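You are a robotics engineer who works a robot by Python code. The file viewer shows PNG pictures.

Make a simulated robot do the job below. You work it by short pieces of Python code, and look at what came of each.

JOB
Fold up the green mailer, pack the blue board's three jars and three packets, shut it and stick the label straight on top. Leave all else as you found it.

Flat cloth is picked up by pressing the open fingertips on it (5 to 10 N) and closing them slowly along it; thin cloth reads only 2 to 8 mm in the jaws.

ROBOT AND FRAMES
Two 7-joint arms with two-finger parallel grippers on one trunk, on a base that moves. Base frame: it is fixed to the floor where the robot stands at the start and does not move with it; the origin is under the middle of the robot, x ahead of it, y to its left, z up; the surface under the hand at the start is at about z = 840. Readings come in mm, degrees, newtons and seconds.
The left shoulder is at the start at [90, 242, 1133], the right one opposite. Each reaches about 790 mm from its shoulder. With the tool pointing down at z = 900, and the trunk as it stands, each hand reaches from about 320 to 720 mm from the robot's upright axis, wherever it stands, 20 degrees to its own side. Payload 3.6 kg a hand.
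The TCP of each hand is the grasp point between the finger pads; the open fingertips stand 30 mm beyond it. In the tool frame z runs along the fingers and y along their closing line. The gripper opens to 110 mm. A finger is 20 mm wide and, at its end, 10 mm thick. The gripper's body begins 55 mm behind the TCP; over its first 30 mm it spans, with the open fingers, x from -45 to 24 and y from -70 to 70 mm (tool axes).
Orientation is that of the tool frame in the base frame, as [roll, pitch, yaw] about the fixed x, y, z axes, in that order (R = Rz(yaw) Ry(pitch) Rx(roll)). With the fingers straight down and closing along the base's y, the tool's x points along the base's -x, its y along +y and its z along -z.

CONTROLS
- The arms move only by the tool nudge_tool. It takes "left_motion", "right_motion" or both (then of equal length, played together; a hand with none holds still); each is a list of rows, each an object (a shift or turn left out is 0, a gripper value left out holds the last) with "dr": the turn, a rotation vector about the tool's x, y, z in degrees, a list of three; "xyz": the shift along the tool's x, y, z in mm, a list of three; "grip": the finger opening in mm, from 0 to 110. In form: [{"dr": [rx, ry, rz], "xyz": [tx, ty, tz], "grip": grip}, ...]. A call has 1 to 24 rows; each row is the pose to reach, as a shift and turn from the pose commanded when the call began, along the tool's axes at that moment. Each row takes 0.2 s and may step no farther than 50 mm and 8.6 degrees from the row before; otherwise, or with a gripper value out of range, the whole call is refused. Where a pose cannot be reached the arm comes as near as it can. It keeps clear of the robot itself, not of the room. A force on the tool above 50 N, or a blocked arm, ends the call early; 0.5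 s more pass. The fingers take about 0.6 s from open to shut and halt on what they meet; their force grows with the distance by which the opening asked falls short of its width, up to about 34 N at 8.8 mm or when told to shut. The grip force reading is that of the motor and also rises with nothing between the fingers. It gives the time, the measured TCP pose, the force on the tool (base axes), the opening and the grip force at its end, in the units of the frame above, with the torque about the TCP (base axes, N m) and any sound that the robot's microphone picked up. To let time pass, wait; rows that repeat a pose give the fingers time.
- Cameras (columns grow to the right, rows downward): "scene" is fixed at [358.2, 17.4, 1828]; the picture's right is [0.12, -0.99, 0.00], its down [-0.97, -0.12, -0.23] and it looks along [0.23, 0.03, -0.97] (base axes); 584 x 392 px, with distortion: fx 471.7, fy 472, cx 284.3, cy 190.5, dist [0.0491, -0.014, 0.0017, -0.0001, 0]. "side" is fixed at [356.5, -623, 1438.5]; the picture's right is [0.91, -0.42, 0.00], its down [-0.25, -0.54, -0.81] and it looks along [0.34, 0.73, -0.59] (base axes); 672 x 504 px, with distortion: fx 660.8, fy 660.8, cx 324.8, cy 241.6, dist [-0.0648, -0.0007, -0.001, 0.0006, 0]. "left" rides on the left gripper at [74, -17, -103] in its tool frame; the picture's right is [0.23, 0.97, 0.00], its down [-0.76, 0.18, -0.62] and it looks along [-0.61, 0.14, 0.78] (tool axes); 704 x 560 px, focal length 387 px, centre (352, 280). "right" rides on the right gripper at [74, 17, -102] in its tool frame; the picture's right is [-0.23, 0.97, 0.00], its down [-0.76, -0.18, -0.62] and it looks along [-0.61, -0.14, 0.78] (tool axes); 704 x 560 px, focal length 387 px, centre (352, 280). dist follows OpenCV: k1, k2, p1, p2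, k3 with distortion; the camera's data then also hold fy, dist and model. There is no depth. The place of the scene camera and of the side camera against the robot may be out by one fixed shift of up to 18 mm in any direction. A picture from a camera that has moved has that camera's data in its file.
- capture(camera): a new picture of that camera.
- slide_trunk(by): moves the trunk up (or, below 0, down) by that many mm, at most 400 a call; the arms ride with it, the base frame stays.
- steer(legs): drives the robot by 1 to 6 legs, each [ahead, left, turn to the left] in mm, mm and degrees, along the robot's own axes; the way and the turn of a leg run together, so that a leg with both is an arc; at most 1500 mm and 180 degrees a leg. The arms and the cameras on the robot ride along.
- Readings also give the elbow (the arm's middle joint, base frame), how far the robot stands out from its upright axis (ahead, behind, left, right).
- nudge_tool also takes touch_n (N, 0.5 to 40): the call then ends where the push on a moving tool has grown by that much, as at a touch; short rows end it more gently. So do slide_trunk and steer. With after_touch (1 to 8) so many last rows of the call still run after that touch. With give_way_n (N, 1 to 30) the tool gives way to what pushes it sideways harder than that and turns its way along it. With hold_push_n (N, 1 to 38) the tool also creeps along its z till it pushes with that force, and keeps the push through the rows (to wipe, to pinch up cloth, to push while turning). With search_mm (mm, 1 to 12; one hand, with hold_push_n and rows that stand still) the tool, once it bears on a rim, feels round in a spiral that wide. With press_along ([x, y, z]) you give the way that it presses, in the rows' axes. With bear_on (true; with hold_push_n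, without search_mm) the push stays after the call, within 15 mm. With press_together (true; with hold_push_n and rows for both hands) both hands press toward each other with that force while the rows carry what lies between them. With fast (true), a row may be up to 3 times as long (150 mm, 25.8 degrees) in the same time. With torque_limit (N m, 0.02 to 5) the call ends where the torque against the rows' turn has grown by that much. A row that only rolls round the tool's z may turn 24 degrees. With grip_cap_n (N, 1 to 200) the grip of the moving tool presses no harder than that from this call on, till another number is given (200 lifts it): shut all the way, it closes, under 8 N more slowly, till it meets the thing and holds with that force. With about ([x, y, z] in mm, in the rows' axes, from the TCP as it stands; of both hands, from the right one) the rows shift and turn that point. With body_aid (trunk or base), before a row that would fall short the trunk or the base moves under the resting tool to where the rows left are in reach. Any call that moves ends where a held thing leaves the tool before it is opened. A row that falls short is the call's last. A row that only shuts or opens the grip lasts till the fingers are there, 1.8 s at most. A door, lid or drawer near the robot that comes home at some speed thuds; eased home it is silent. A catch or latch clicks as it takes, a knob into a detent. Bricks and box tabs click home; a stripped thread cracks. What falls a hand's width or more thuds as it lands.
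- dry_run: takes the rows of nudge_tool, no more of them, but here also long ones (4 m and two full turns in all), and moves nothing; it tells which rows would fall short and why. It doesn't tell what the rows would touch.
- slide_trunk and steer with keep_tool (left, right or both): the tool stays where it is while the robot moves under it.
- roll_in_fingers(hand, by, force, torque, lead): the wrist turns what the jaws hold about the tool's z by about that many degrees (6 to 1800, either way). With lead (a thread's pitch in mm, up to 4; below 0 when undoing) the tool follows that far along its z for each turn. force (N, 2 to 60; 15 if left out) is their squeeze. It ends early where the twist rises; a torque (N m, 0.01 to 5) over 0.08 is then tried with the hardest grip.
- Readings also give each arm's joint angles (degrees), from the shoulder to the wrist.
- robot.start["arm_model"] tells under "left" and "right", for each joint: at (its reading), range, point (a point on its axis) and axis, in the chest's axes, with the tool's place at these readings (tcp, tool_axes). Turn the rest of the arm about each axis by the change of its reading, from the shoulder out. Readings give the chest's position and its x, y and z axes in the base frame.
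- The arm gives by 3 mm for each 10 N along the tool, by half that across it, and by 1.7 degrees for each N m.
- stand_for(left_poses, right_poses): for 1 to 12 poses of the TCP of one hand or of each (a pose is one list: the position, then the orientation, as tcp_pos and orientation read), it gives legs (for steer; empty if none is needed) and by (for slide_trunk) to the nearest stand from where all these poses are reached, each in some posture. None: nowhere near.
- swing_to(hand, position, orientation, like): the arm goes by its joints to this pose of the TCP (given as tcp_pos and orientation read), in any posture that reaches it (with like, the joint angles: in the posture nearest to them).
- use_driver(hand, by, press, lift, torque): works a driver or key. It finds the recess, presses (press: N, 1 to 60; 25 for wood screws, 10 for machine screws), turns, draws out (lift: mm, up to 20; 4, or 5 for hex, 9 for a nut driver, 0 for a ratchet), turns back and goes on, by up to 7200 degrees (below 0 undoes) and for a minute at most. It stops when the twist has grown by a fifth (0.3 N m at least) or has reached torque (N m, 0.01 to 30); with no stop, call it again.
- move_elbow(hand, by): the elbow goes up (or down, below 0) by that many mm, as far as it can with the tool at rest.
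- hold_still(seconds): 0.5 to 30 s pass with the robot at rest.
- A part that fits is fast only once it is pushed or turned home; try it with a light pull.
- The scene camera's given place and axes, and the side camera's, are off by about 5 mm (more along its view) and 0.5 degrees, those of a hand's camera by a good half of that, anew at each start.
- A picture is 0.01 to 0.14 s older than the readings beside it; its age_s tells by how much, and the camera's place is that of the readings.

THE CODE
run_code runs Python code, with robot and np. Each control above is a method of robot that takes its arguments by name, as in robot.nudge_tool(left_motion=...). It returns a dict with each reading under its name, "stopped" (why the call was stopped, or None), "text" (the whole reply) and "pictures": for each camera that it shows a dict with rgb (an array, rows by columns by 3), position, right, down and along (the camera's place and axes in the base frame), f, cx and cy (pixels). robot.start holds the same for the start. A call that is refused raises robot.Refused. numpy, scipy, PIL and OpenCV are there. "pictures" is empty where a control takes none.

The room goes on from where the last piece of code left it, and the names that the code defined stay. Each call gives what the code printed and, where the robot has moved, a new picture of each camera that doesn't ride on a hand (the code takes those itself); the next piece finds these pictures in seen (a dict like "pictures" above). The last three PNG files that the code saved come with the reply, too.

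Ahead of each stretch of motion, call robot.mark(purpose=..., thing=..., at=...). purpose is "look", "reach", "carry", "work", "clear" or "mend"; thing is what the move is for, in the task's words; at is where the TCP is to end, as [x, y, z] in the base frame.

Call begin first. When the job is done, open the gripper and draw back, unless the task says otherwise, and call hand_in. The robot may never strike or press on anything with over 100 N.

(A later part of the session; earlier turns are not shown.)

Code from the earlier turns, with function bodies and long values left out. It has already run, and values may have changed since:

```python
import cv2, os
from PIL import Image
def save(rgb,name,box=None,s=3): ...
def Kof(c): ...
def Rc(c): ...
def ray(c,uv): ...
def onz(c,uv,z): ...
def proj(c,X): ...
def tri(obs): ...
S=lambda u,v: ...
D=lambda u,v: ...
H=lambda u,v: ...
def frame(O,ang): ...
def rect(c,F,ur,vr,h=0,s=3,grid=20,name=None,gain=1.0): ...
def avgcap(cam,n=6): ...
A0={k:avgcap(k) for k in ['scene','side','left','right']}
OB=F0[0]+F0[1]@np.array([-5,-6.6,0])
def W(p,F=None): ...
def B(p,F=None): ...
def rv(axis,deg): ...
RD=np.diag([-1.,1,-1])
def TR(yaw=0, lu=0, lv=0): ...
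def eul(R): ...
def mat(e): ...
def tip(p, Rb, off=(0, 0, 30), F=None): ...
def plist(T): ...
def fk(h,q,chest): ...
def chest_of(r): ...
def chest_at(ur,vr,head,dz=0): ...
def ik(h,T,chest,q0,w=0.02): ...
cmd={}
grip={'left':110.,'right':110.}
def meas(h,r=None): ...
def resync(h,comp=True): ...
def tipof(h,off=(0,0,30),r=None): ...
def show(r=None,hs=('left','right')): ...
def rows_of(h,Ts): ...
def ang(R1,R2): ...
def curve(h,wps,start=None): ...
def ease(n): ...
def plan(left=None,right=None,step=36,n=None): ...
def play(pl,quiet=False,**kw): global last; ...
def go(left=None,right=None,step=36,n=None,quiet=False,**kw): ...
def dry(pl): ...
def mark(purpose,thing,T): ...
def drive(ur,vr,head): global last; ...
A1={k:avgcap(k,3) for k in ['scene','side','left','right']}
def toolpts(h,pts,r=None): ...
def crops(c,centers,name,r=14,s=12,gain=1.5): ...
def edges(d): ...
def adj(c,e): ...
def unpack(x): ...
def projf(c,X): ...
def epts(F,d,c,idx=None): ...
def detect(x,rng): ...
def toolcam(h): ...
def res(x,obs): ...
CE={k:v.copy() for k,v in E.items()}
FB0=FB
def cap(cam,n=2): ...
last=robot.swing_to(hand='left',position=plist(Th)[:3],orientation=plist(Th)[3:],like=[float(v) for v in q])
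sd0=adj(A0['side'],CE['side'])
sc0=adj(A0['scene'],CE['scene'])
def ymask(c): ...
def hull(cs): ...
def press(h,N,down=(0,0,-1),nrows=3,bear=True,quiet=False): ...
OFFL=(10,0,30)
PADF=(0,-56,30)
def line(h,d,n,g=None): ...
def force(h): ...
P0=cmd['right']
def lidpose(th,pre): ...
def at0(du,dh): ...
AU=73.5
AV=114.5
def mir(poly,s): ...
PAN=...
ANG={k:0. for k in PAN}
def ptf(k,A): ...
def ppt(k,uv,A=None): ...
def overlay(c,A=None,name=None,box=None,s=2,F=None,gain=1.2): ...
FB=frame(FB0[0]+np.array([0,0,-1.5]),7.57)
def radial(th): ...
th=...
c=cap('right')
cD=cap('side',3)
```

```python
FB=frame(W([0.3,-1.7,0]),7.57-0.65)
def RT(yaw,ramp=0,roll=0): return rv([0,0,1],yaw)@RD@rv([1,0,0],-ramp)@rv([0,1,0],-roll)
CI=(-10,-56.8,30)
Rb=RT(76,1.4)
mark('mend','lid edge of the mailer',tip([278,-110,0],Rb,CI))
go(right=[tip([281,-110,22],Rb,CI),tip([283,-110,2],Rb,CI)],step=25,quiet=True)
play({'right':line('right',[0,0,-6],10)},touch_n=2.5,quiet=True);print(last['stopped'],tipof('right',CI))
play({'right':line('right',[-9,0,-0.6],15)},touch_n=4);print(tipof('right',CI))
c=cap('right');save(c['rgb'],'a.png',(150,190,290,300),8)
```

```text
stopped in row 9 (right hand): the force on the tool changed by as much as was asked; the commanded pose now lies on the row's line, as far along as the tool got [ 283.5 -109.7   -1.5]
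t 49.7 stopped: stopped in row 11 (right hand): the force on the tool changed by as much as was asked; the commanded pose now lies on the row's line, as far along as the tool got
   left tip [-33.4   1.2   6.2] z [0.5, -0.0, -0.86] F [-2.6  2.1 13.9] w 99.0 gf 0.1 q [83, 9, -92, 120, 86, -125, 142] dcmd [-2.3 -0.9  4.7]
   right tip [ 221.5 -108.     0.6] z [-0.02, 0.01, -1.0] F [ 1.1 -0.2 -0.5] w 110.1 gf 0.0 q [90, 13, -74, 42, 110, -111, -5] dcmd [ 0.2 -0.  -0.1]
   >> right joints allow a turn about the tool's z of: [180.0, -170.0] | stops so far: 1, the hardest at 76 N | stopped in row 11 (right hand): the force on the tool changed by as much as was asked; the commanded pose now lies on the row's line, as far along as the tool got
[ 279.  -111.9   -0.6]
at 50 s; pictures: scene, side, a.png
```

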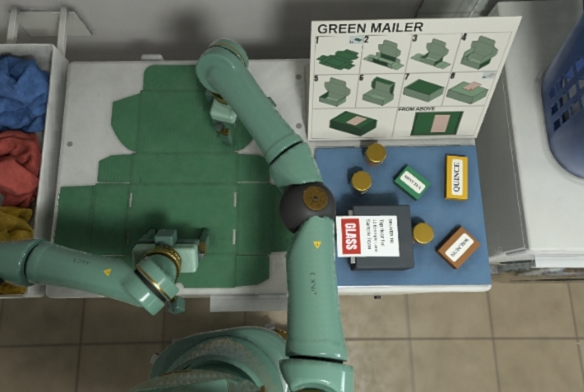

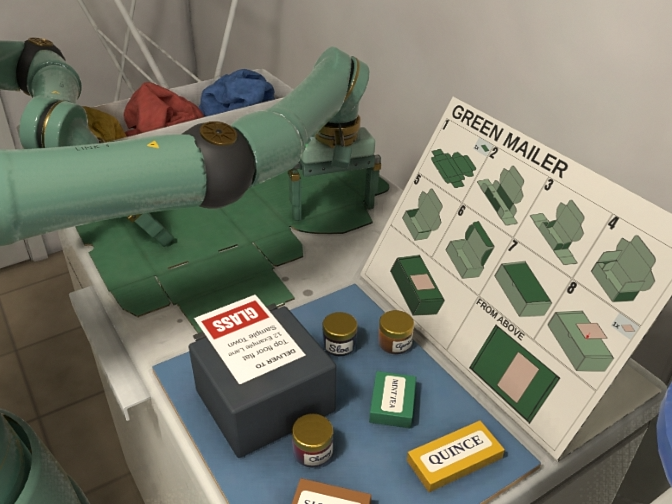

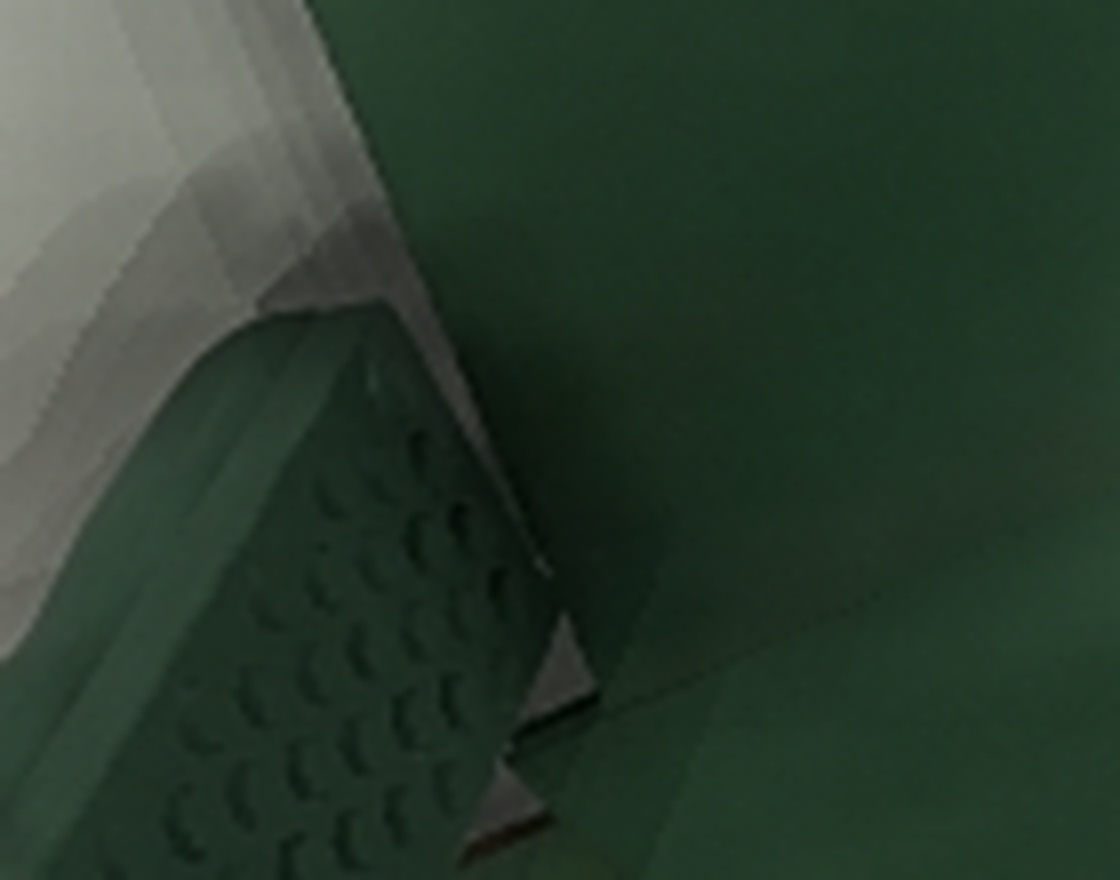

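```python
C0=B(cmd['right'][0]+cmd['right'][1]@np.array(CI));Rc0=FB[1].T@cmd['right'][1]
def RTr(dyaw,roll,ramp=0): return rv([0,0,1],dyaw)@Rc0@rv([1,0,0],-ramp)@rv([0,1,0],-roll)
def chain(tb,tk,L2=136.5):
    a,b=np.radians(tb),np.radians(tb+tk);return np.array([68.5*np.cos(a)+L2*np.cos(b)-68.5-L2,0,68.5*np.sin(a)+L2*np.sin(b)])
def cpt(t,pre): return C0+chain(t,t)+np.array([-pre,0,0])
mark('work','lid and back wall of the mailer',tip([20,-110,190],RT(85),CI))
pre=2.8
R_=[tip(C0+[-1.4,0,-0.5],RTr(0,0),CI),tip(C0+[-pre,0,-0.5],RTr(0,0),CI),tip(cpt(0.15,pre),RTr(0,0),CI),tip(cpt(0.5,pre),RTr(0,1),CI),tip(cpt(1.0,pre),RTr(0,5),CI),
    tip(cpt(1.5,pre),RTr(0,10),CI),tip(cpt(2.0,pre),RTr(0,15),CI),tip(cpt(2.4,pre),RTr(0,19.5),CI),tip(cpt(2.7,pre),RTr(0,22),CI),tip(cpt(2.7,pre),RTr(0,22),CI)]
dry({'right':R_});play({'right':R_})
c=cap('right');save(c['rgb'],'a.png',(150,170,290,300),8)
```

```text
DRY: every row is in reach
t 51.9 stopped: None
   left tip [-33.8   0.6   6.9] z [0.5, -0.0, -0.86] F [-3.6  1.3 13.4] w 99.0 gf 0.4 q [83, 9, -92, 120, 86, -125, 142] dcmd [-2.5 -1.5  5.4]
   right tip [ 218.3 -108.6   11.4] z [0.08, 0.36, -0.93] F [ 4.2 -1.8  0.3] w 110.1 gf 0.4 q [82, 28, -64, 62, 111, -95, -11] dcmd [ 0.2 -1.2 -1.7]
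   >> right joints allow a turn about the tool's z of: [190.0, -160.0] | stops so far: 1, the hardest at 76 N
at 52 s; pictures: scene, side, a.png
```

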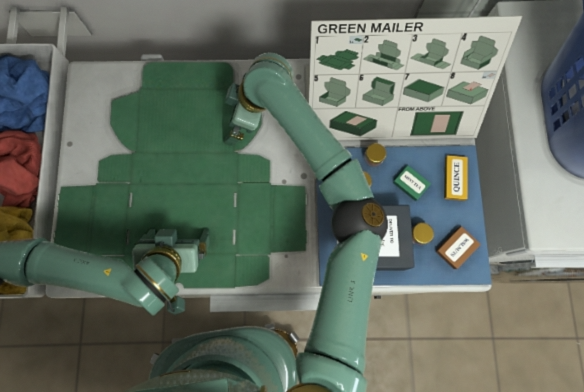

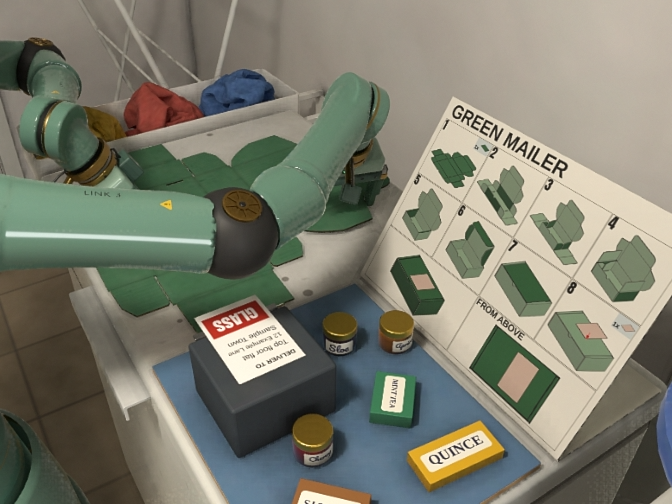

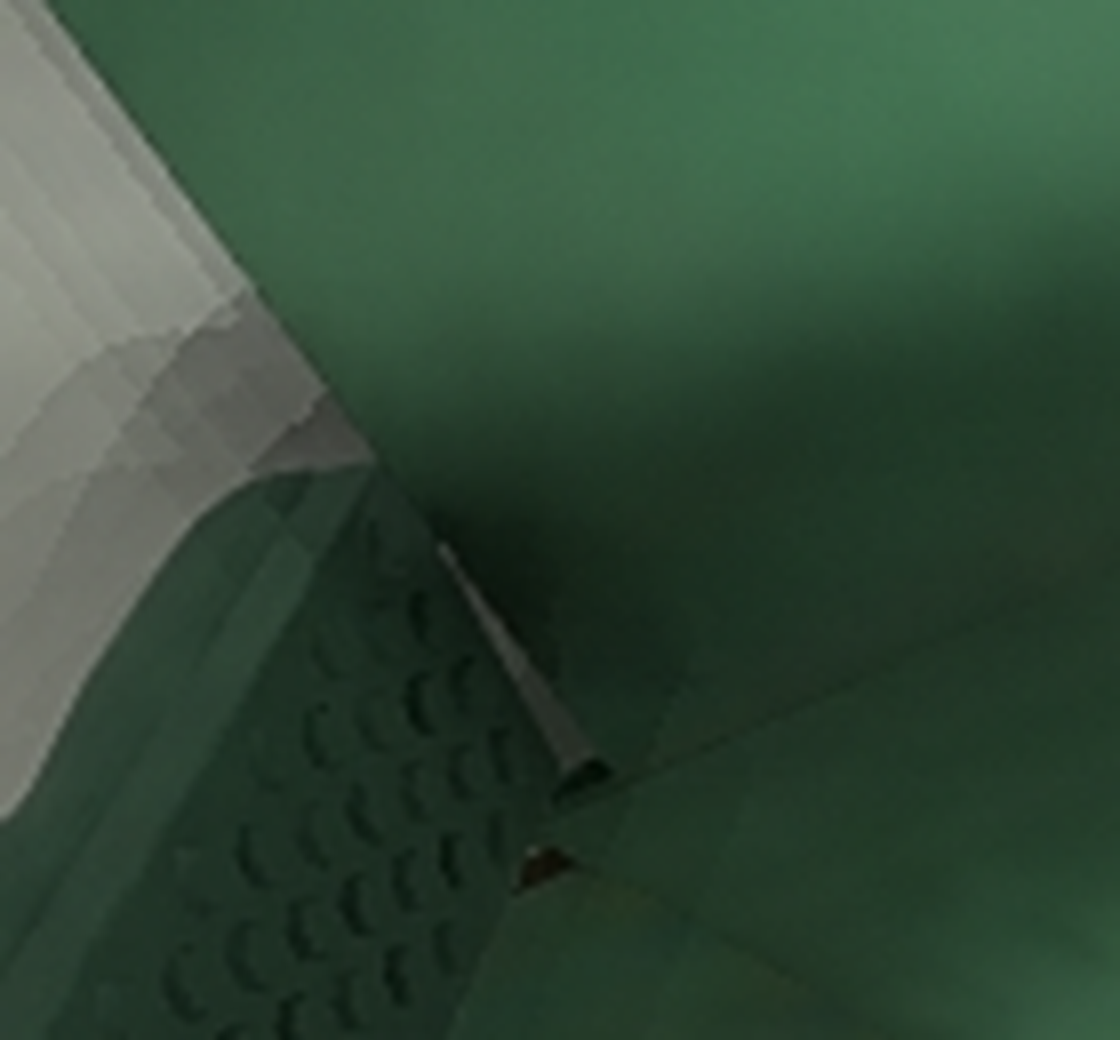

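```python
def ptof(T,off): return B(T[0]+T[1]@np.array(off,float))
CM=(-1,-56.8,30);CO=(10,-56.8,26.5)
Pm=ptof(cmd['right'],CM);t0=2.3
def adv(P,ta,tb,dpre=0): return P+chain(tb,tb)-chain(ta,ta)+np.array([-dpre,0,0])
T1=tip(adv(Pm,t0,2.5,0.5),RTr(-3,22),CM);T2=tip(adv(Pm,t0,2.8,0.9),RTr(-6,22),CM)
Po=ptof(T2,CO)
R_=[T1,T2,tip(adv(Po,2.8,3.2,0.1),RTr(-10,22),CO),tip(adv(Po,2.8,3.6,0.2),RTr(-14,22),CO),tip(adv(Po,2.8,4,0.3),RTr(-17,22),CO),tip(adv(Po,2.8,4,0.3),RTr(-17,22),CO)]
dry({'right':R_});play({'right':R_})
c=cap('right');save(c['rgb'],'a.png',(150,170,290,300),8)
```

```text
DRY: every row is in reach
t 53.2 stopped: None
   left tip [-33.8   0.5   6.9] z [0.5, -0.0, -0.86] F [-5.2  2.5 15. ] w 99.0 gf 0.0 q [83, 9, -92, 120, 86, -125, 142] dcmd [-2.6 -1.6  5.4]
   right tip [224.8 -93.8  22.6] z [0.18, 0.33, -0.93] F [ 7.3 -3.6  0.1] w 110.1 gf 0.7 q [83, 29, -67, 68, 104, -91, 10] dcmd [ 0.7 -1.1 -0.6]
   >> right joints allow a turn about the tool's z of: [170.0, -180.0] | stops so far: 1, the hardest at 76 N
at 53 s; pictures: scene, side, a.png
```

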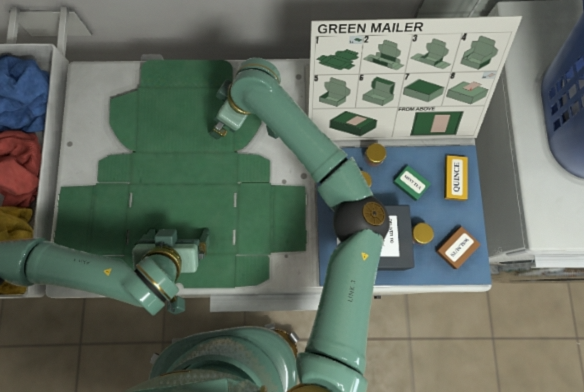

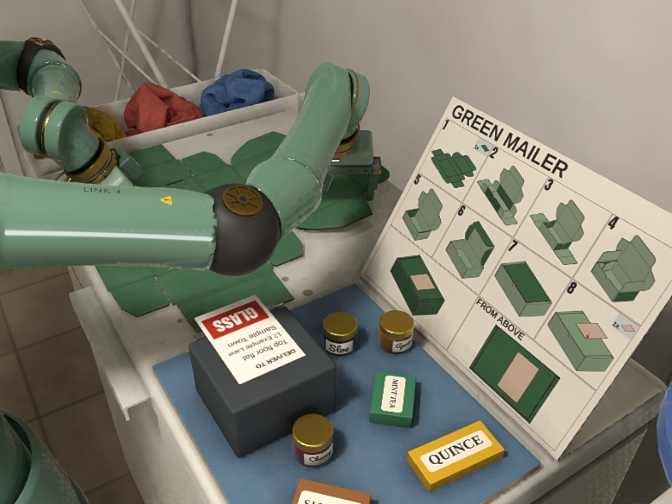

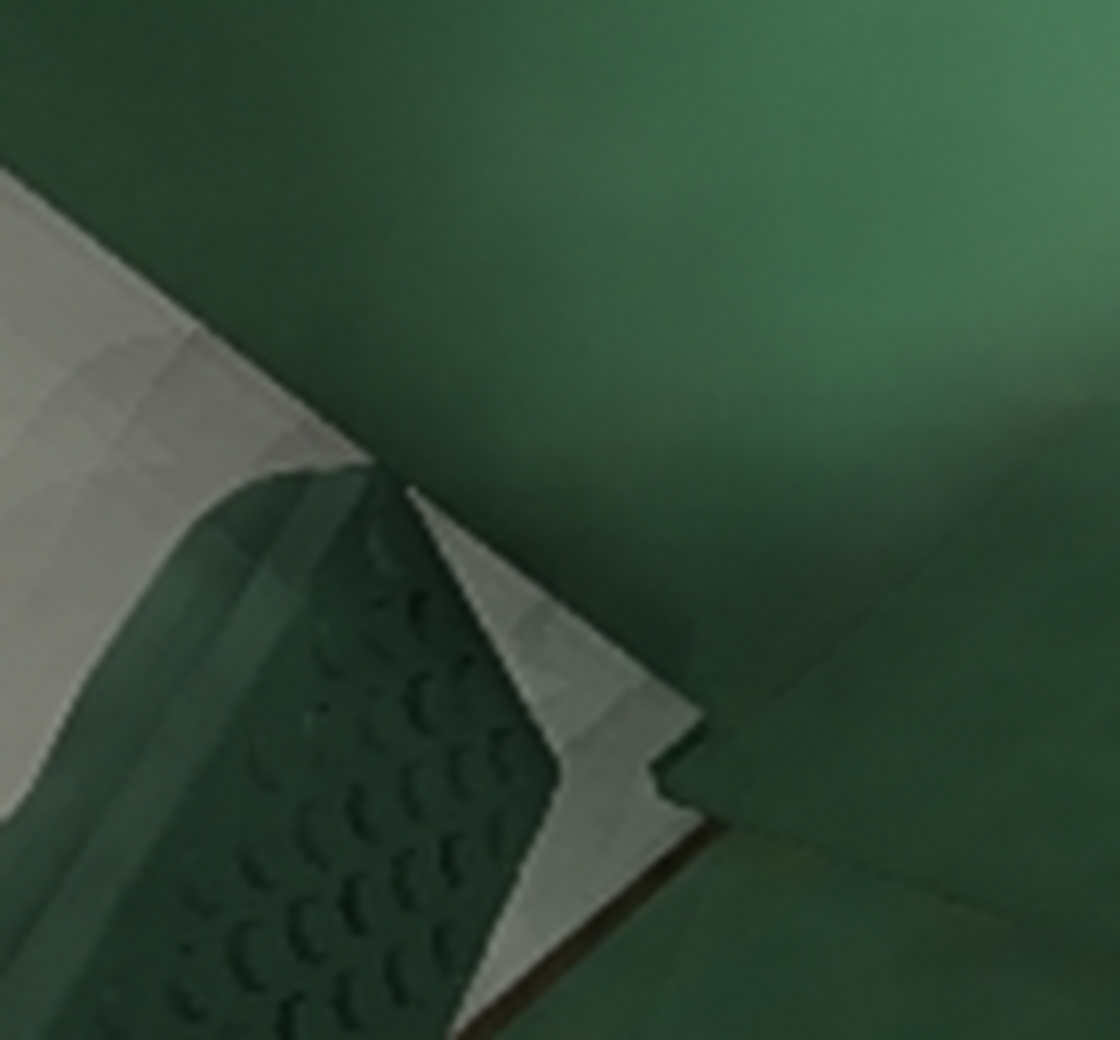

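```python
Po2=ptof(cmd['right'],(10,-56.8,30));Rr=FB[1].T@cmd['right'][1];CV=(10,-56.8,30)
mark('clear','lid of the mailer',tip([215,-185,70],TR(20,0,-40)))
play({'right':[tip(Po2+[0.6,0,-6],Rr,CV),tip(Po2+[1.5,0,-12],Rr,CV),tip([Po2[0]+4,Po2[1]-1,2.5],Rr,CV),tip([Po2[0]+8,Po2[1]-3,6],Rr,CV)]},quiet=True)
resync('left')
pl=plan(left=[(*tip([-46,0,14],TR(0,-26),OFFL),100),(*tip([-56,0,18],TR(0,-15),OFFL),100)],
        right=[(*tip([232,-112,35],TR(52,0,-24)),100),(*tip([215,-185,70],TR(15,0,-45)),0)],step=32)
dry(pl);play(pl)
x,y,hd=last['robot x, y, heading'];print(B([x,y,0]),hd)
```

```text
DRY: every row is in reach
t 57.8 stopped: None
   left tip [-44.8   0.4  18.2] z [0.25, 0.0, -0.97] F [ 0.6  0.1 -0.2] w 99.0 gf 0.0 q [86, 9, -86, 113, 104, -122, 136] dcmd [ 1.7  0.4 -2.3]
   right tip [ 217.4 -182.3   66.3] z [0.0, 0.71, -0.7] F [-0.1  0.7  0.2] w 0.1 gf 26.3 q [80, 40, -56, 55, 139, -100, 32] dcmd [ 2.4  2.6 -3.8]
   >> left joints allow a turn about the tool's z of: [320.0, -40.0] | right joints allow a turn about the tool's z of: [150.0, -220.0] | stops so far: 1, the hardest at 76 N
[-460.8  -23.5 -851.8] 14.9
at 58 s; pictures: scene, side
```

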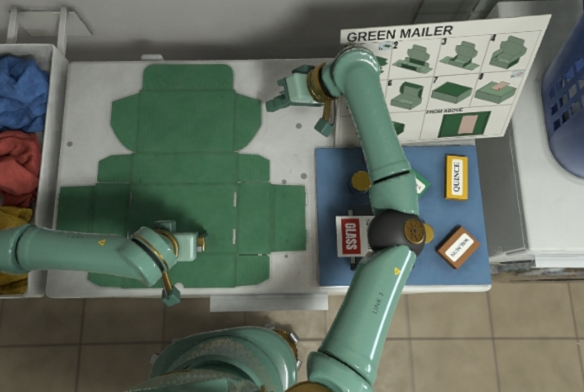

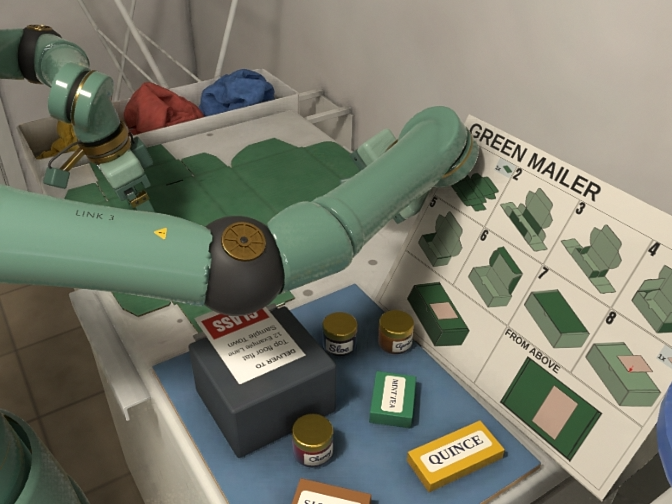

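```python
cS=cap('scene',5);cD=cap('side',5)
save(cS['rgb'],'a.png',(250,0,584,200),4)
save(cD['rgb'],'b.png',(330,80,672,504),3)
o=[('TL',(290+108/5,10+56/5),(350+361/3.5,80+58/3.5)),('BL',(290+91/5,10+652/5),(350+37/3.5,80+683/3.5)),('BR',(290+934/5,10+637/5),(350+727/3.5,80+1330/3.5))]
CARD0={}
for k,a,b in o:
    X,e=tri([(sc0,a),(sd0,b)]);CARD0[k]=X;print(k,B(X),e)
print([B(p) for p in fk('right',last['right_joint angles'],chest_of(last))[2]])
```

```text
TL [ 301.1 -260.6  240.1] [0.3, 0.3]
BL [ 166.2 -263.9    6.6] [0.0, 0.0]
BR [ 169.3 -623.3    9.7] [0.5, 0.5]
[array([-343.6, -183.4,  279. ]), array([-334.3, -250.7,  279. ]), array([-259.4, -300.7,  253.3]), array([ -67.2, -395.9,  202.9]), array([  29.4, -394.4,  201.1]), array([ 215.8, -338.4,  222.9]), array([ 215.8, -299.4,  184.1])]
at 58 s; pictures: a.png, b.png
```

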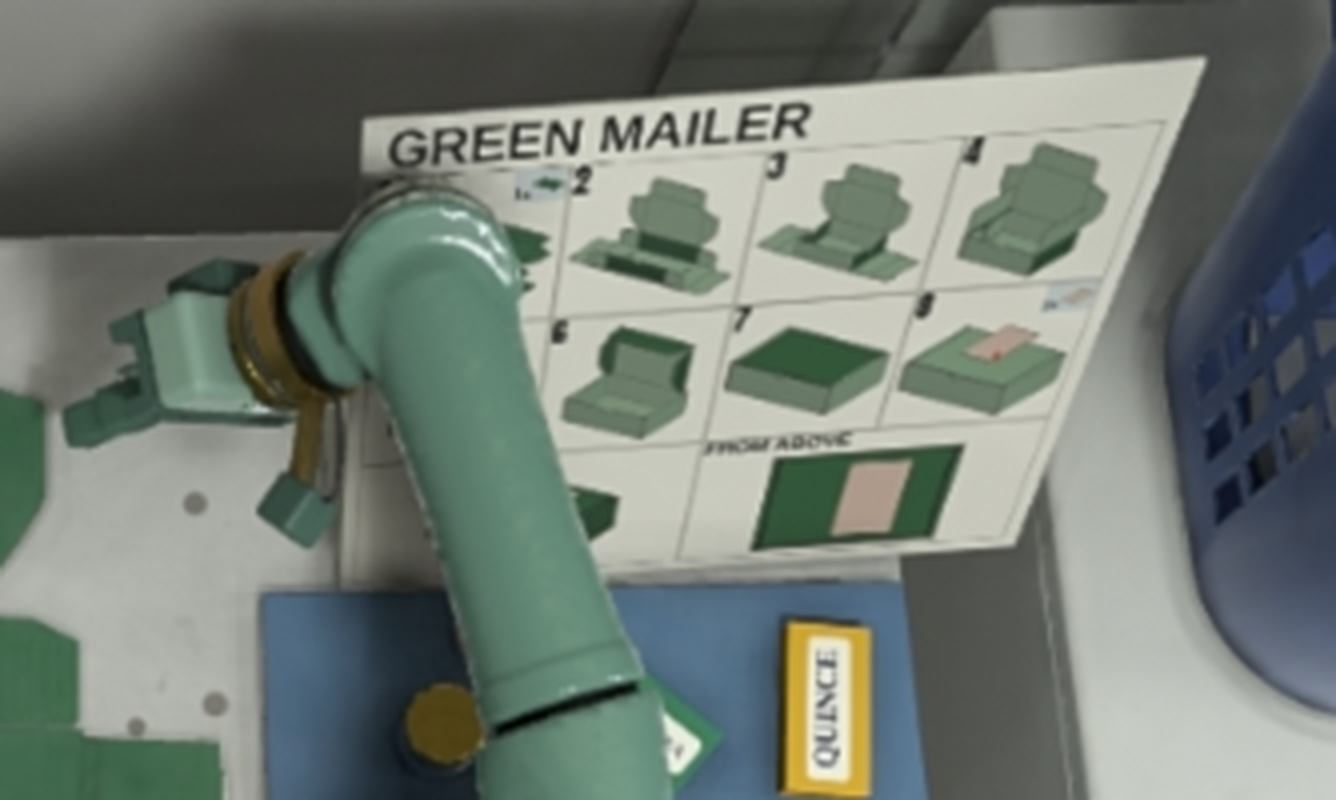

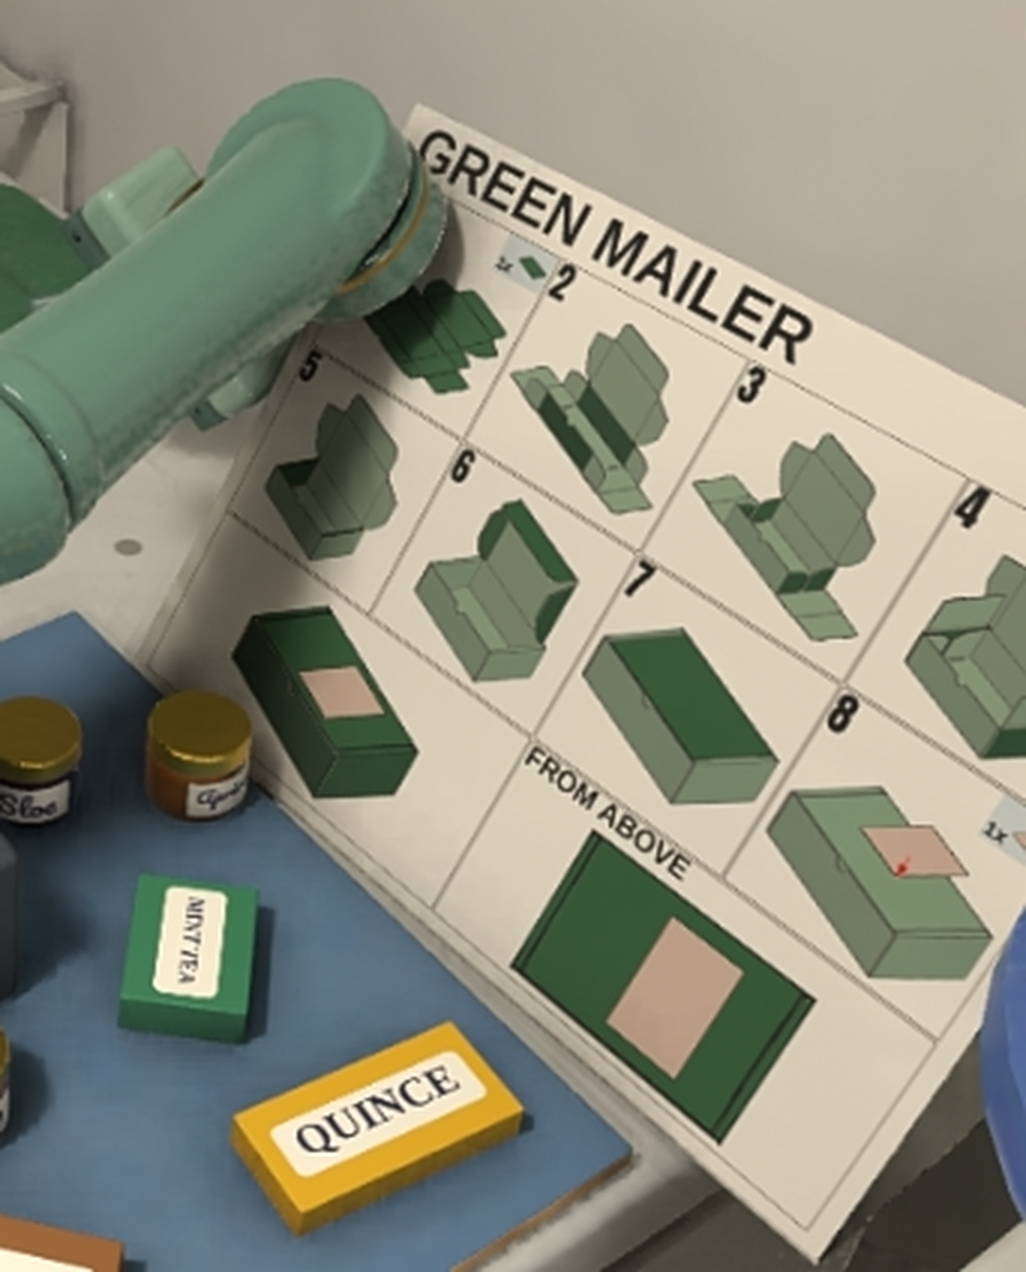

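```python
X1,e=tri([(cS,(250+363/4,119/4)),(cD,(330+416/3,80+103/3))]);X2,e2=tri([(cS,(250+1017/4,545/4)),(cD,(330+818/3,80+1264/3))]);print('TL',B(X1),e,'BR',B(X2),e2)
def boxpts(x,y,z,d=12):
    g=[np.linspace(a,b,max(2,int(np.ceil((b-a)/d))+1)) for a,b in (x,y,z)];G=np.stack(np.meshgrid(*g,indexing='ij'),-1).reshape(-1,3)
    k=np.zeros(len(G),bool)
    for i,(a,b) in enumerate((x,y,z)): k|=np.isclose(G[:,i],a)|np.isclose(G[:,i],b)
    return G[k]
def handpts(h,g):
    a=g/2+1.8;s=1 if h=='right' else -1;parts={}
    f=np.vstack([boxpts((-10,10),(a,a+10),(4,30),7),boxpts((-10,10),(a,a+16),(-52,4),7)])
    parts['f+']=f;parts['f-']=f*[1,-1,1]
    k=boxpts((-16,16),(a-4,a+20),(-66,-52));parts['body']=np.vstack([k,k*[1,-1,1],boxpts((-45,24),(-58,58),(-85,-55)),boxpts((-42,28),(-52,52),(-112,-85)),boxpts((-68,-40),(-25,25),(-125,-85))])
    t=np.linspace(0,2*np.pi,20);parts['body']=np.vstack([parts['body']]+[np.c_[44*np.cos(t),44*np.sin(t),np.full(20,z)] for z in(-115,-128,-140)])
    parts['cam']=np.vstack([boxpts((62,104),(s*19-18,s*19+18),(-134,-92)),np.linspace((40,s*9,-128),(80,s*18,-122),5)]);return parts
def armsph(pts,axs):
    S=[]
    w=pts[5];el=pts[3];sh=pts[1]
    for k in(-1,-.5,0,.5,1): S.append((w+axs[5]*25*k,50))
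    S.append((pts[6],44))
    for t in np.linspace(0,1,8): S.append((el+(w-el)*t,54))
    S.append((el,64))
    for t in np.linspace(0,1,8): S.append((sh+(el-sh)*t,60))
    return np.array([s[0] for s in S]),np.array([s[1] for s in S],float)
def OBB(c,R,half): return (np.array(c,float),np.array(R,float),np.array(half,float))
def obb_b(lo,hi,F): 
    lo=np.array(lo,float);hi=np.array(hi,float);return OBB(W((lo+hi)/2,F),F[1],(hi-lo)/2)
FT=frame(FB0[0]+np.array([0,0,-1.5]),7.57)   # table frame, stays fixed
def cardobb(TL,BR,yaw):
    R=rv([0,0,1],yaw)@FT[1]@rv([0,1,0],30);return OBB((TL+BR)/2+R[:,0]*4,R,(6,181,136))
OBS={'table':obb_b((-162,-632,-800),(358,266,0),FT),'handle':obb_b((-198,-296,-40),(-160,-68,-2),FT),'board':obb_b((-145,-632,0),(146,-284,5),FT),
 'stand':obb_b((-110,-446,0),(20,-320,92),FT),'label':obb_b((-90,-420,80),(-8,-292,98),FT),'basket':obb_b((-158,280,-100),(400,480,18),FT),'cloths':obb_b((-140,305,0),(380,450,75),FT),
 'card':cardobb(X1,X2,3),'wall':obb_b((470,-900,-800),(500,1200,900),FT)}
for k,(u,v) in {'sloe':(58,-367),'apricot':(117,-399),'cherry':(-48,-482)}.items(): OBS[k]=obb_b((u-22,v-22,0),(u+22,v+22,50),FT)
def dobb(P,o):
    q=np.abs((P-o[0])@o[1])-o[2];return np.linalg.norm(np.maximum(q,0),axis=1)+np.minimum(q.max(1),0)
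def dpanel(P,k,A,F):
    R,t=ptf(k,A);q=(((P-F[0])@F[1])-t)@R;poly=np.array(PAN[k][3],float);d=np.full(len(P),1e9);ins=np.zeros(len(P),bool)
    for a,b in zip(poly,np.roll(poly,-1,0)):
        e=b-a;s=np.clip((q[:,:2]-a)@e/(e@e),0,1);d=np.minimum(d,np.linalg.norm(q[:,:2]-a-s[:,None]*e,axis=1))
        if e[1]!=0: ins^=((a[1]>q[:,1])!=(b[1]>q[:,1]))&(q[:,0]<a[0]+(q[:,1]-a[1])*e[0]/e[1])
    return np.hypot(np.where(ins,0,d),q[:,2])-0.8
from scipy.spatial import cKDTree
def bodyof(h,T,q):
    q,e=ik(h,T,chest_of(last),q,w=0.15);_,_,pts,axs=fk(h,q,chest_of(last))
    parts={k:(v@T[1].T+T[0],np.zeros(len(v))) for k,v in handpts(h,T[2] if len(T)>2 and T[2] is not None else grip[h]).items()};parts['arm']=armsph(pts,axs);return parts,q,e
def check(pl,angs=None,lim=15,F=None,skip=()):
    n=len(next(iter(pl.values())));q={h:last[h+'_joint angles'] for h in('left','right')};worst={};still={}
    for i in range(n):
        A=dict(ANG);A.update(angs[i] if angs else {});Bd={}
        for h in q:
            if h in pl:
                Bd[h],q[h],e=bodyof(h,pl[h][i],q[h])
                if e>3: worst[(h,'IK')]=min(worst.get((h,'IK'),(0,0)),(-e,i))
            else:
                if h not in still: still[h]=bodyof(h,(*meas(h),grip[h]),q[h])[0]
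                Bd[h]=still[h]
            for pn,(Pp,r) in Bd[h].items():
                ds={o:(dobb(Pp,OBS[o])-r).min() for o in OBS} if h in pl else {}
                if h in pl or angs: ds.update({k:(dpanel(Pp,k,A,F or FB)-r).min() for k in PAN})
                for o,d in ds.items():
                    if d<lim and o not in skip: worst[(h,pn,o)]=min(worst.get((h,pn,o),(1e9,0)),(d,i))
        Pl=np.vstack([v[0] for v in Bd['left'].values()]);rl=np.concatenate([v[1] for v in Bd['left'].values()])
        Pr=np.vstack([v[0] for v in Bd['right'].values()]);rr=np.concatenate([v[1] for v in Bd['right'].values()])
        d=(np.linalg.norm(Pl[::2,None]-Pr[None,::2],axis=2)-rl[::2,None]-rr[None,::2]).min()
        if d<lim+25: worst[('hands',)]=min(worst.get(('hands',),(1e9,0)),(d,i))
    print('CHECK n=%d:'%n,'; '.join('%s %.0f@%d'%('/'.join(k),*v) for k,v in worst.items()) or 'clear',{h:np.round(q[h]).astype(int).tolist() for h in pl})
def drawrobot(c,name,box,s):
    im=overlay(c,box=box,s=s)
    for h in('left','right'):
        parts=bodyof(h,(*meas(h),grip[h]),last[h+'_joint angles'])[0]
        for k,(Pp,r) in parts.items():
            p=(projf(c,Pp)-box[:2])*s;z=(Pp-c['position'])@Rc(c)[2]
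            for a,b,zz in zip(p,r,z):
                if zz>100: cv2.circle(im,(int(a[0]),int(a[1])),max(1,int(b*c['f']/zz*s)),(255,255,0),1)
    for o in OBS.values():
        for ax in range(3):
            for s1 in(-1,1):
                for s2 in(-1,1):
                    a=np.roll([-1,s1,s2],ax);b=np.roll([1,s1,s2],ax);Y=np.linspace(o[0]+o[1]@(a*o[2]),o[0]+o[1]@(b*o[2]),40);Y=Y[(Y-c['position'])@Rc(c)[2]>300]
                    if len(Y):
                        for q in (projf(c,Y)-box[:2])*s:
                            if np.abs(q).max()<4000: cv2.circle(im,(int(q[0]),int(q[1])),1,(0,200,255),-1)
    Image.fromarray(im).save(name)
drawrobot(cS,'a.png',(0,0,584,392),2.5);drawrobot(cD,'b.png',(0,0,672,504),2.2)
```

```text
TL [ 283.7 -310.4  240.1] [0.8, 0.8] BR [ 171.3 -681.1    9.4] [0.8, 0.8]
at 58 s; pictures: a.png, b.png
```

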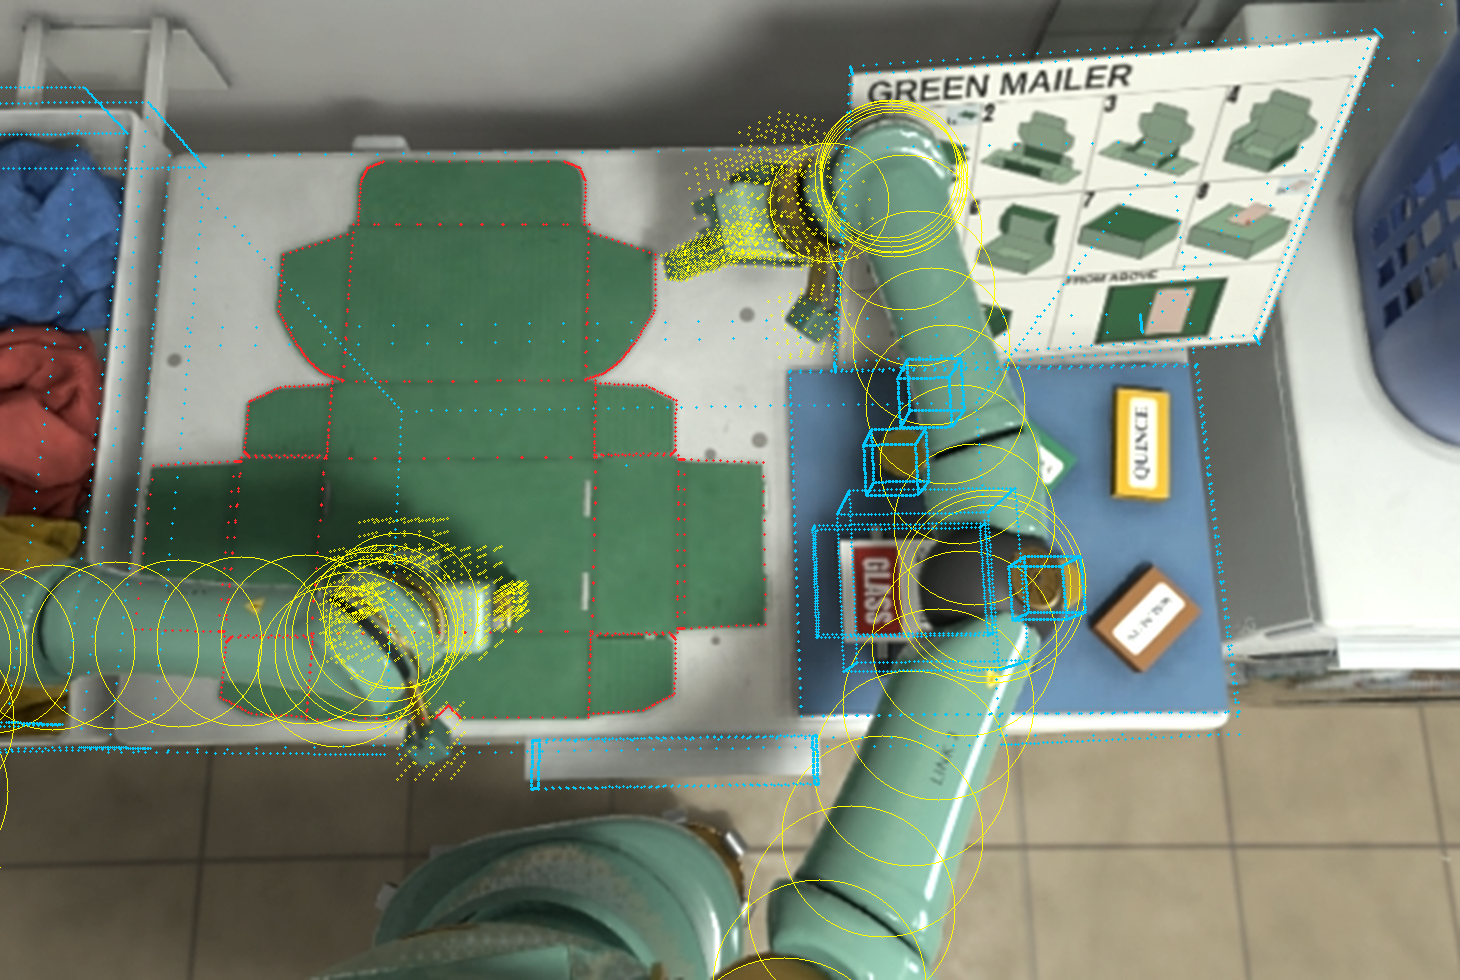

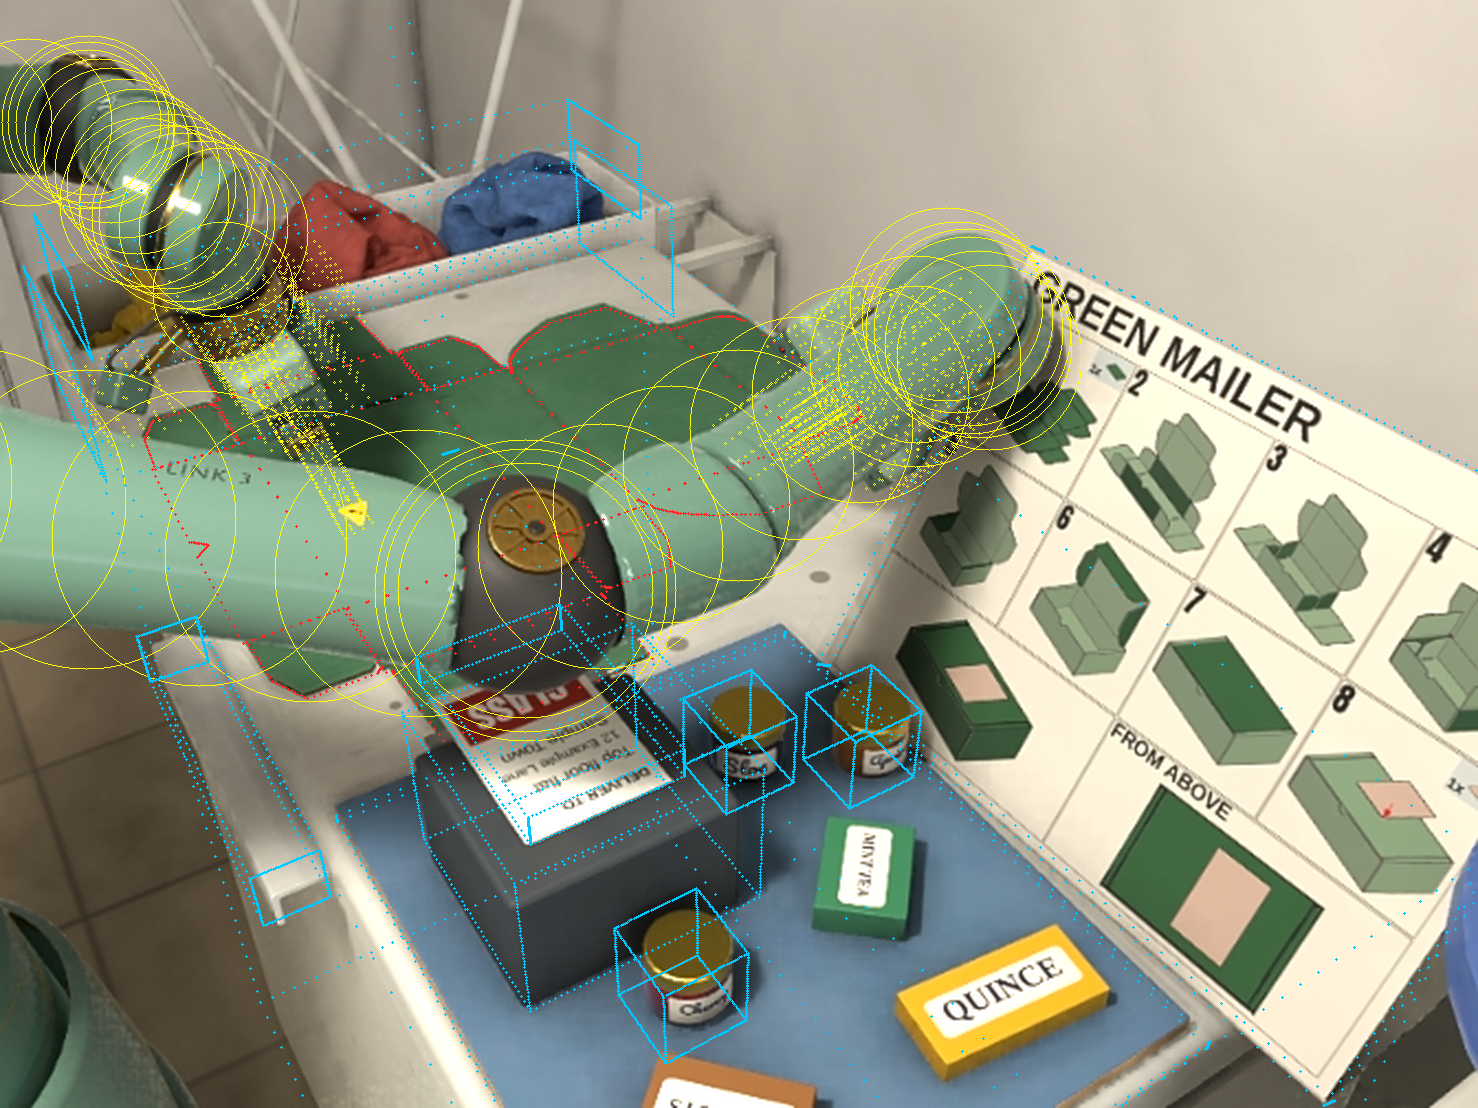

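```python
r0=adj(A0['right'],CE['right']);r1=adj(A1['right'],CE['right'])
for nm,o in {'handle outer left':[(r0,(1081/2,8/2)),(sd0,(40+102/3.5,100+678/3.5)),(sc0,(30+722/4,40+1087/4))],
             'handle inner left':[(r0,(1087/2,106/2)),(sd0,(40+182/3.5,100+652/3.5))],
             'handle outer right':[(r0,(519/2,241/2)),(cS,(818/2.5,776/2.5))],
             'label FL':[(sc0,proj(A0['scene'],W([-89,-314,4],frame(OB,7.6)))[0]),(sd0,(130+195/3,270+140/3)),(r0,(560/2,558/2))],
             'label BL':[(sc0,proj(A0['scene'],W([-4.5,-313,4],frame(OB,7.6)))[0]),(sd0,(130+375/3,270+72/3)),(r0,(635/2,677/2))],
             'label FR':[(sc0,proj(A0['scene'],W([-89,-440,4],frame(OB,7.6)))[0]),(sd0,(130+332/3,270+342/3))],
             'label BR':[(sc0,proj(A0['scene'],W([-5,-440,4],frame(OB,7.6)))[0]),(sd0,(130+528/3,270+256/3)),(r0,(427/2,733/2))]}.items():
    X,e=tri(o);print(nm,B(X,FT),e)
p,R=meas('right')
check({'right':[(p+FT[1]@np.array([-8*i,1.5*i,0]),R,0) for i in (0,)]},lim=40)
check({'right':[(p+FT[1]@np.array([-8*i,1.5*i,0]),R,0) for i in range(2,10)]},lim=40)
```

```text
handle outer left [-190.5  -60.5  -18.5] [0.8, 0.3, 0.6]
handle inner left [-156.8  -59.2  -20.2] [0.6, 0.6]
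handle outer right [-191.4 -297.2  -17.2] [0.3, 0.3]
label FL [ -93.9 -311.1   86.7] [1.3, 1.5, 0.9]
label BL [ -17.7 -310.8   86.1] [0.3, 0.1, 0.2]
label FR [ -94.4 -426.7   88.6] [0.9, 0.9]
label BR [ -17.8 -425.9   86.2] [1.5, 0.4, 1.3]
CHECK n=1: right/body/card -4@0; right/arm/card -27@0 {'right': [81, 39, -56, 54, 139, -100, 32]}
CHECK n=8: right/body/card 0@0; right/arm/label 32@3; right/arm/card -14@0; right/arm/stand 35@6 {'right': [72, 52, -56, 83, 136, -88, 40]}
at 58 s; pictures: none, as the robot has not moved
```

```python
OBS['handle']=obb_b((-192,-298,-50),(-156,-59,-17),FT);OBS['table']=obb_b((-158,-632,-800),(358,266,0),FT)
OBS['label']=obb_b((-95,-427,80),(-17,-310,89),FT);OBS['stand']=obb_b((-116,-454,0),(12,-334,86),FT)
x,y,hd=last['robot x, y, heading'];b=B([x,y,0]);print(b)
Rl=TR(0,-15)
mark('reach','front wall of the mailer',tip([-134,0,1.6],Rl,OFFL))
def drive(du,dv,dth=0,**kw):
    global last
    x,y,hd=last['robot x, y, heading'];w=FT[1]@np.array([du,dv,0.])
    d=rv([0,0,1],-(hd+dth/2))@w/np.sinc(np.radians(dth/2)/np.pi)
    last=robot.steer(legs=[[float(d[0]),float(d[1]),float(dth)]],**kw)
    for h in ('left','right'): resync(h,False)
    print(last['robot x, y, heading'],B(list(last['robot x, y, heading'][:2])+[0],FT));show()
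drive(-78,12)
cL=cap('left');overlay(cL,name='a.png',s=1.6);print(tipof('left',OFFL))
```

```text
[-460.8  -23.5 -851.8]
[-20.3, 166.8, 14.9] [-535.5   -7.8 -851.8]
t 59.4 stopped: None
   left tip [-123.5   13.7   19. ] z [0.25, 0.0, -0.97] F [-0.2  0.3  0.3] w 99.0 gf 0.0 q [86, 9, -86, 113, 104, -122, 136] dcmd [0. 0. 0.]
   right tip [ 138.5 -167.8   67.7] z [-0.01, 0.71, -0.7] F [ 0.3  0.1 -0.5] w 0.1 gf 26.8 q [80, 40, -56, 55, 139, -100, 32] dcmd [0. 0. 0.]
   >> stops so far: 1, the hardest at 76 N
[-133.1   13.6   16.5]
at 59 s; pictures: scene, side, a.png
```

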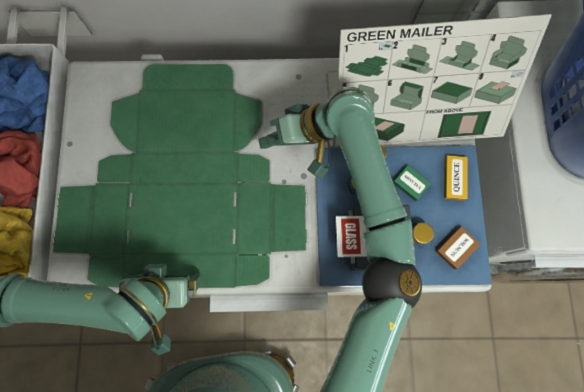

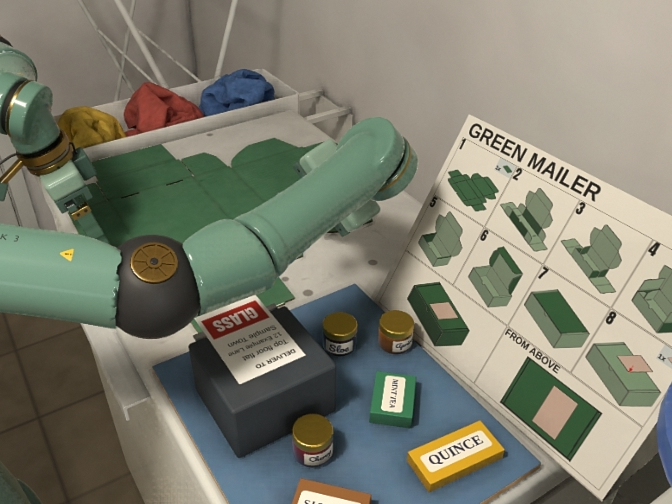

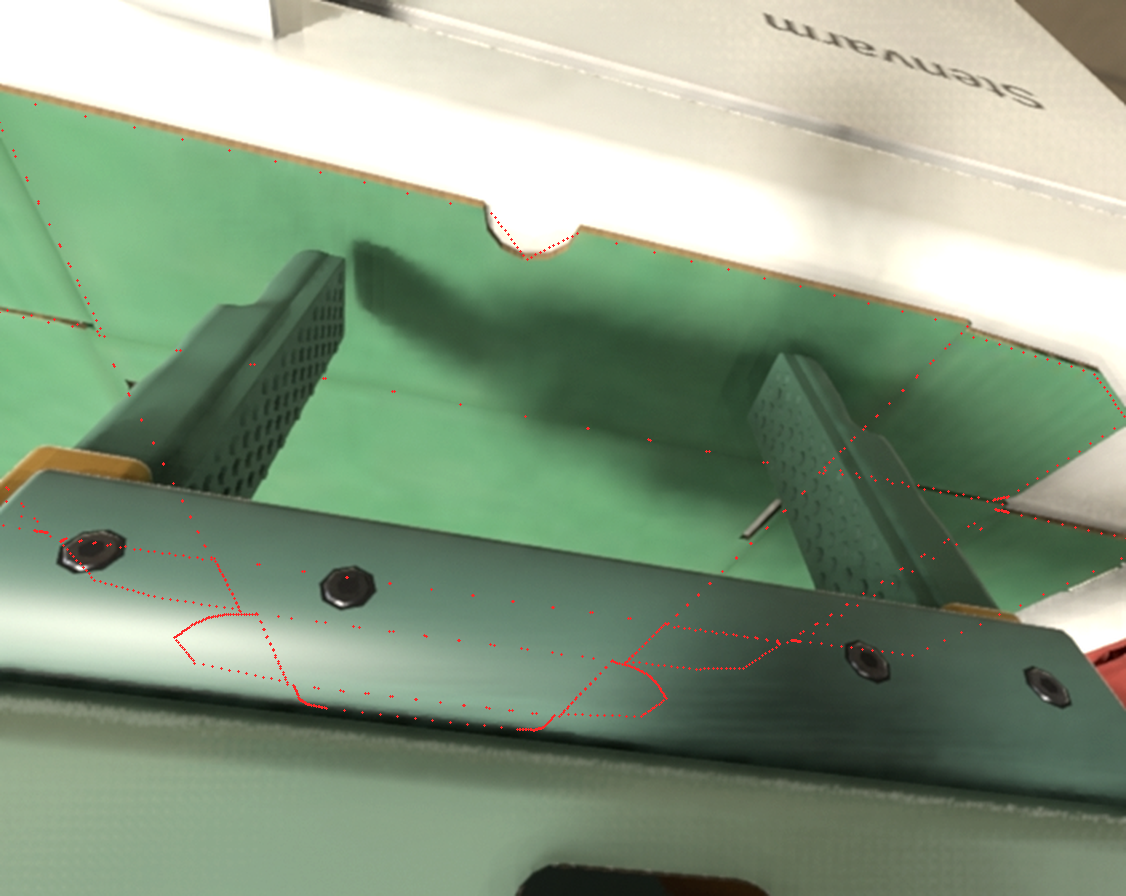

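```python
RR=TR(0,0,-50)
Tr=(*tip([138,-188,15],RR),0)
pl=plan(left=[tip([-134.5,0,5],Rl,OFFL)],right=[Tr],step=20)
check(pl,lim=30);dry(pl)
```

```text
CHECK n=6: left/f+/table 5@5; left/f+/front 3@5; left/f-/table 5@5; left/f-/front 3@5; right/body/card -4@5; right/arm/card 12@5; right/f+/bearR 16@5; right/f-/table 6@5; right/f-/bearR 13@5; right/f+/table 16@5; right/body/board 20@5; right/body/table 25@5; right/arm/stand 27@5; right/arm/label 27@5 {'left': [85, 6, -87, 112, 102, -122, 136], 'right': [75, 39, -56, 47, 143, -97, 34]}
DRY: every row is in reach
at 59 s; pictures: scene, side
```

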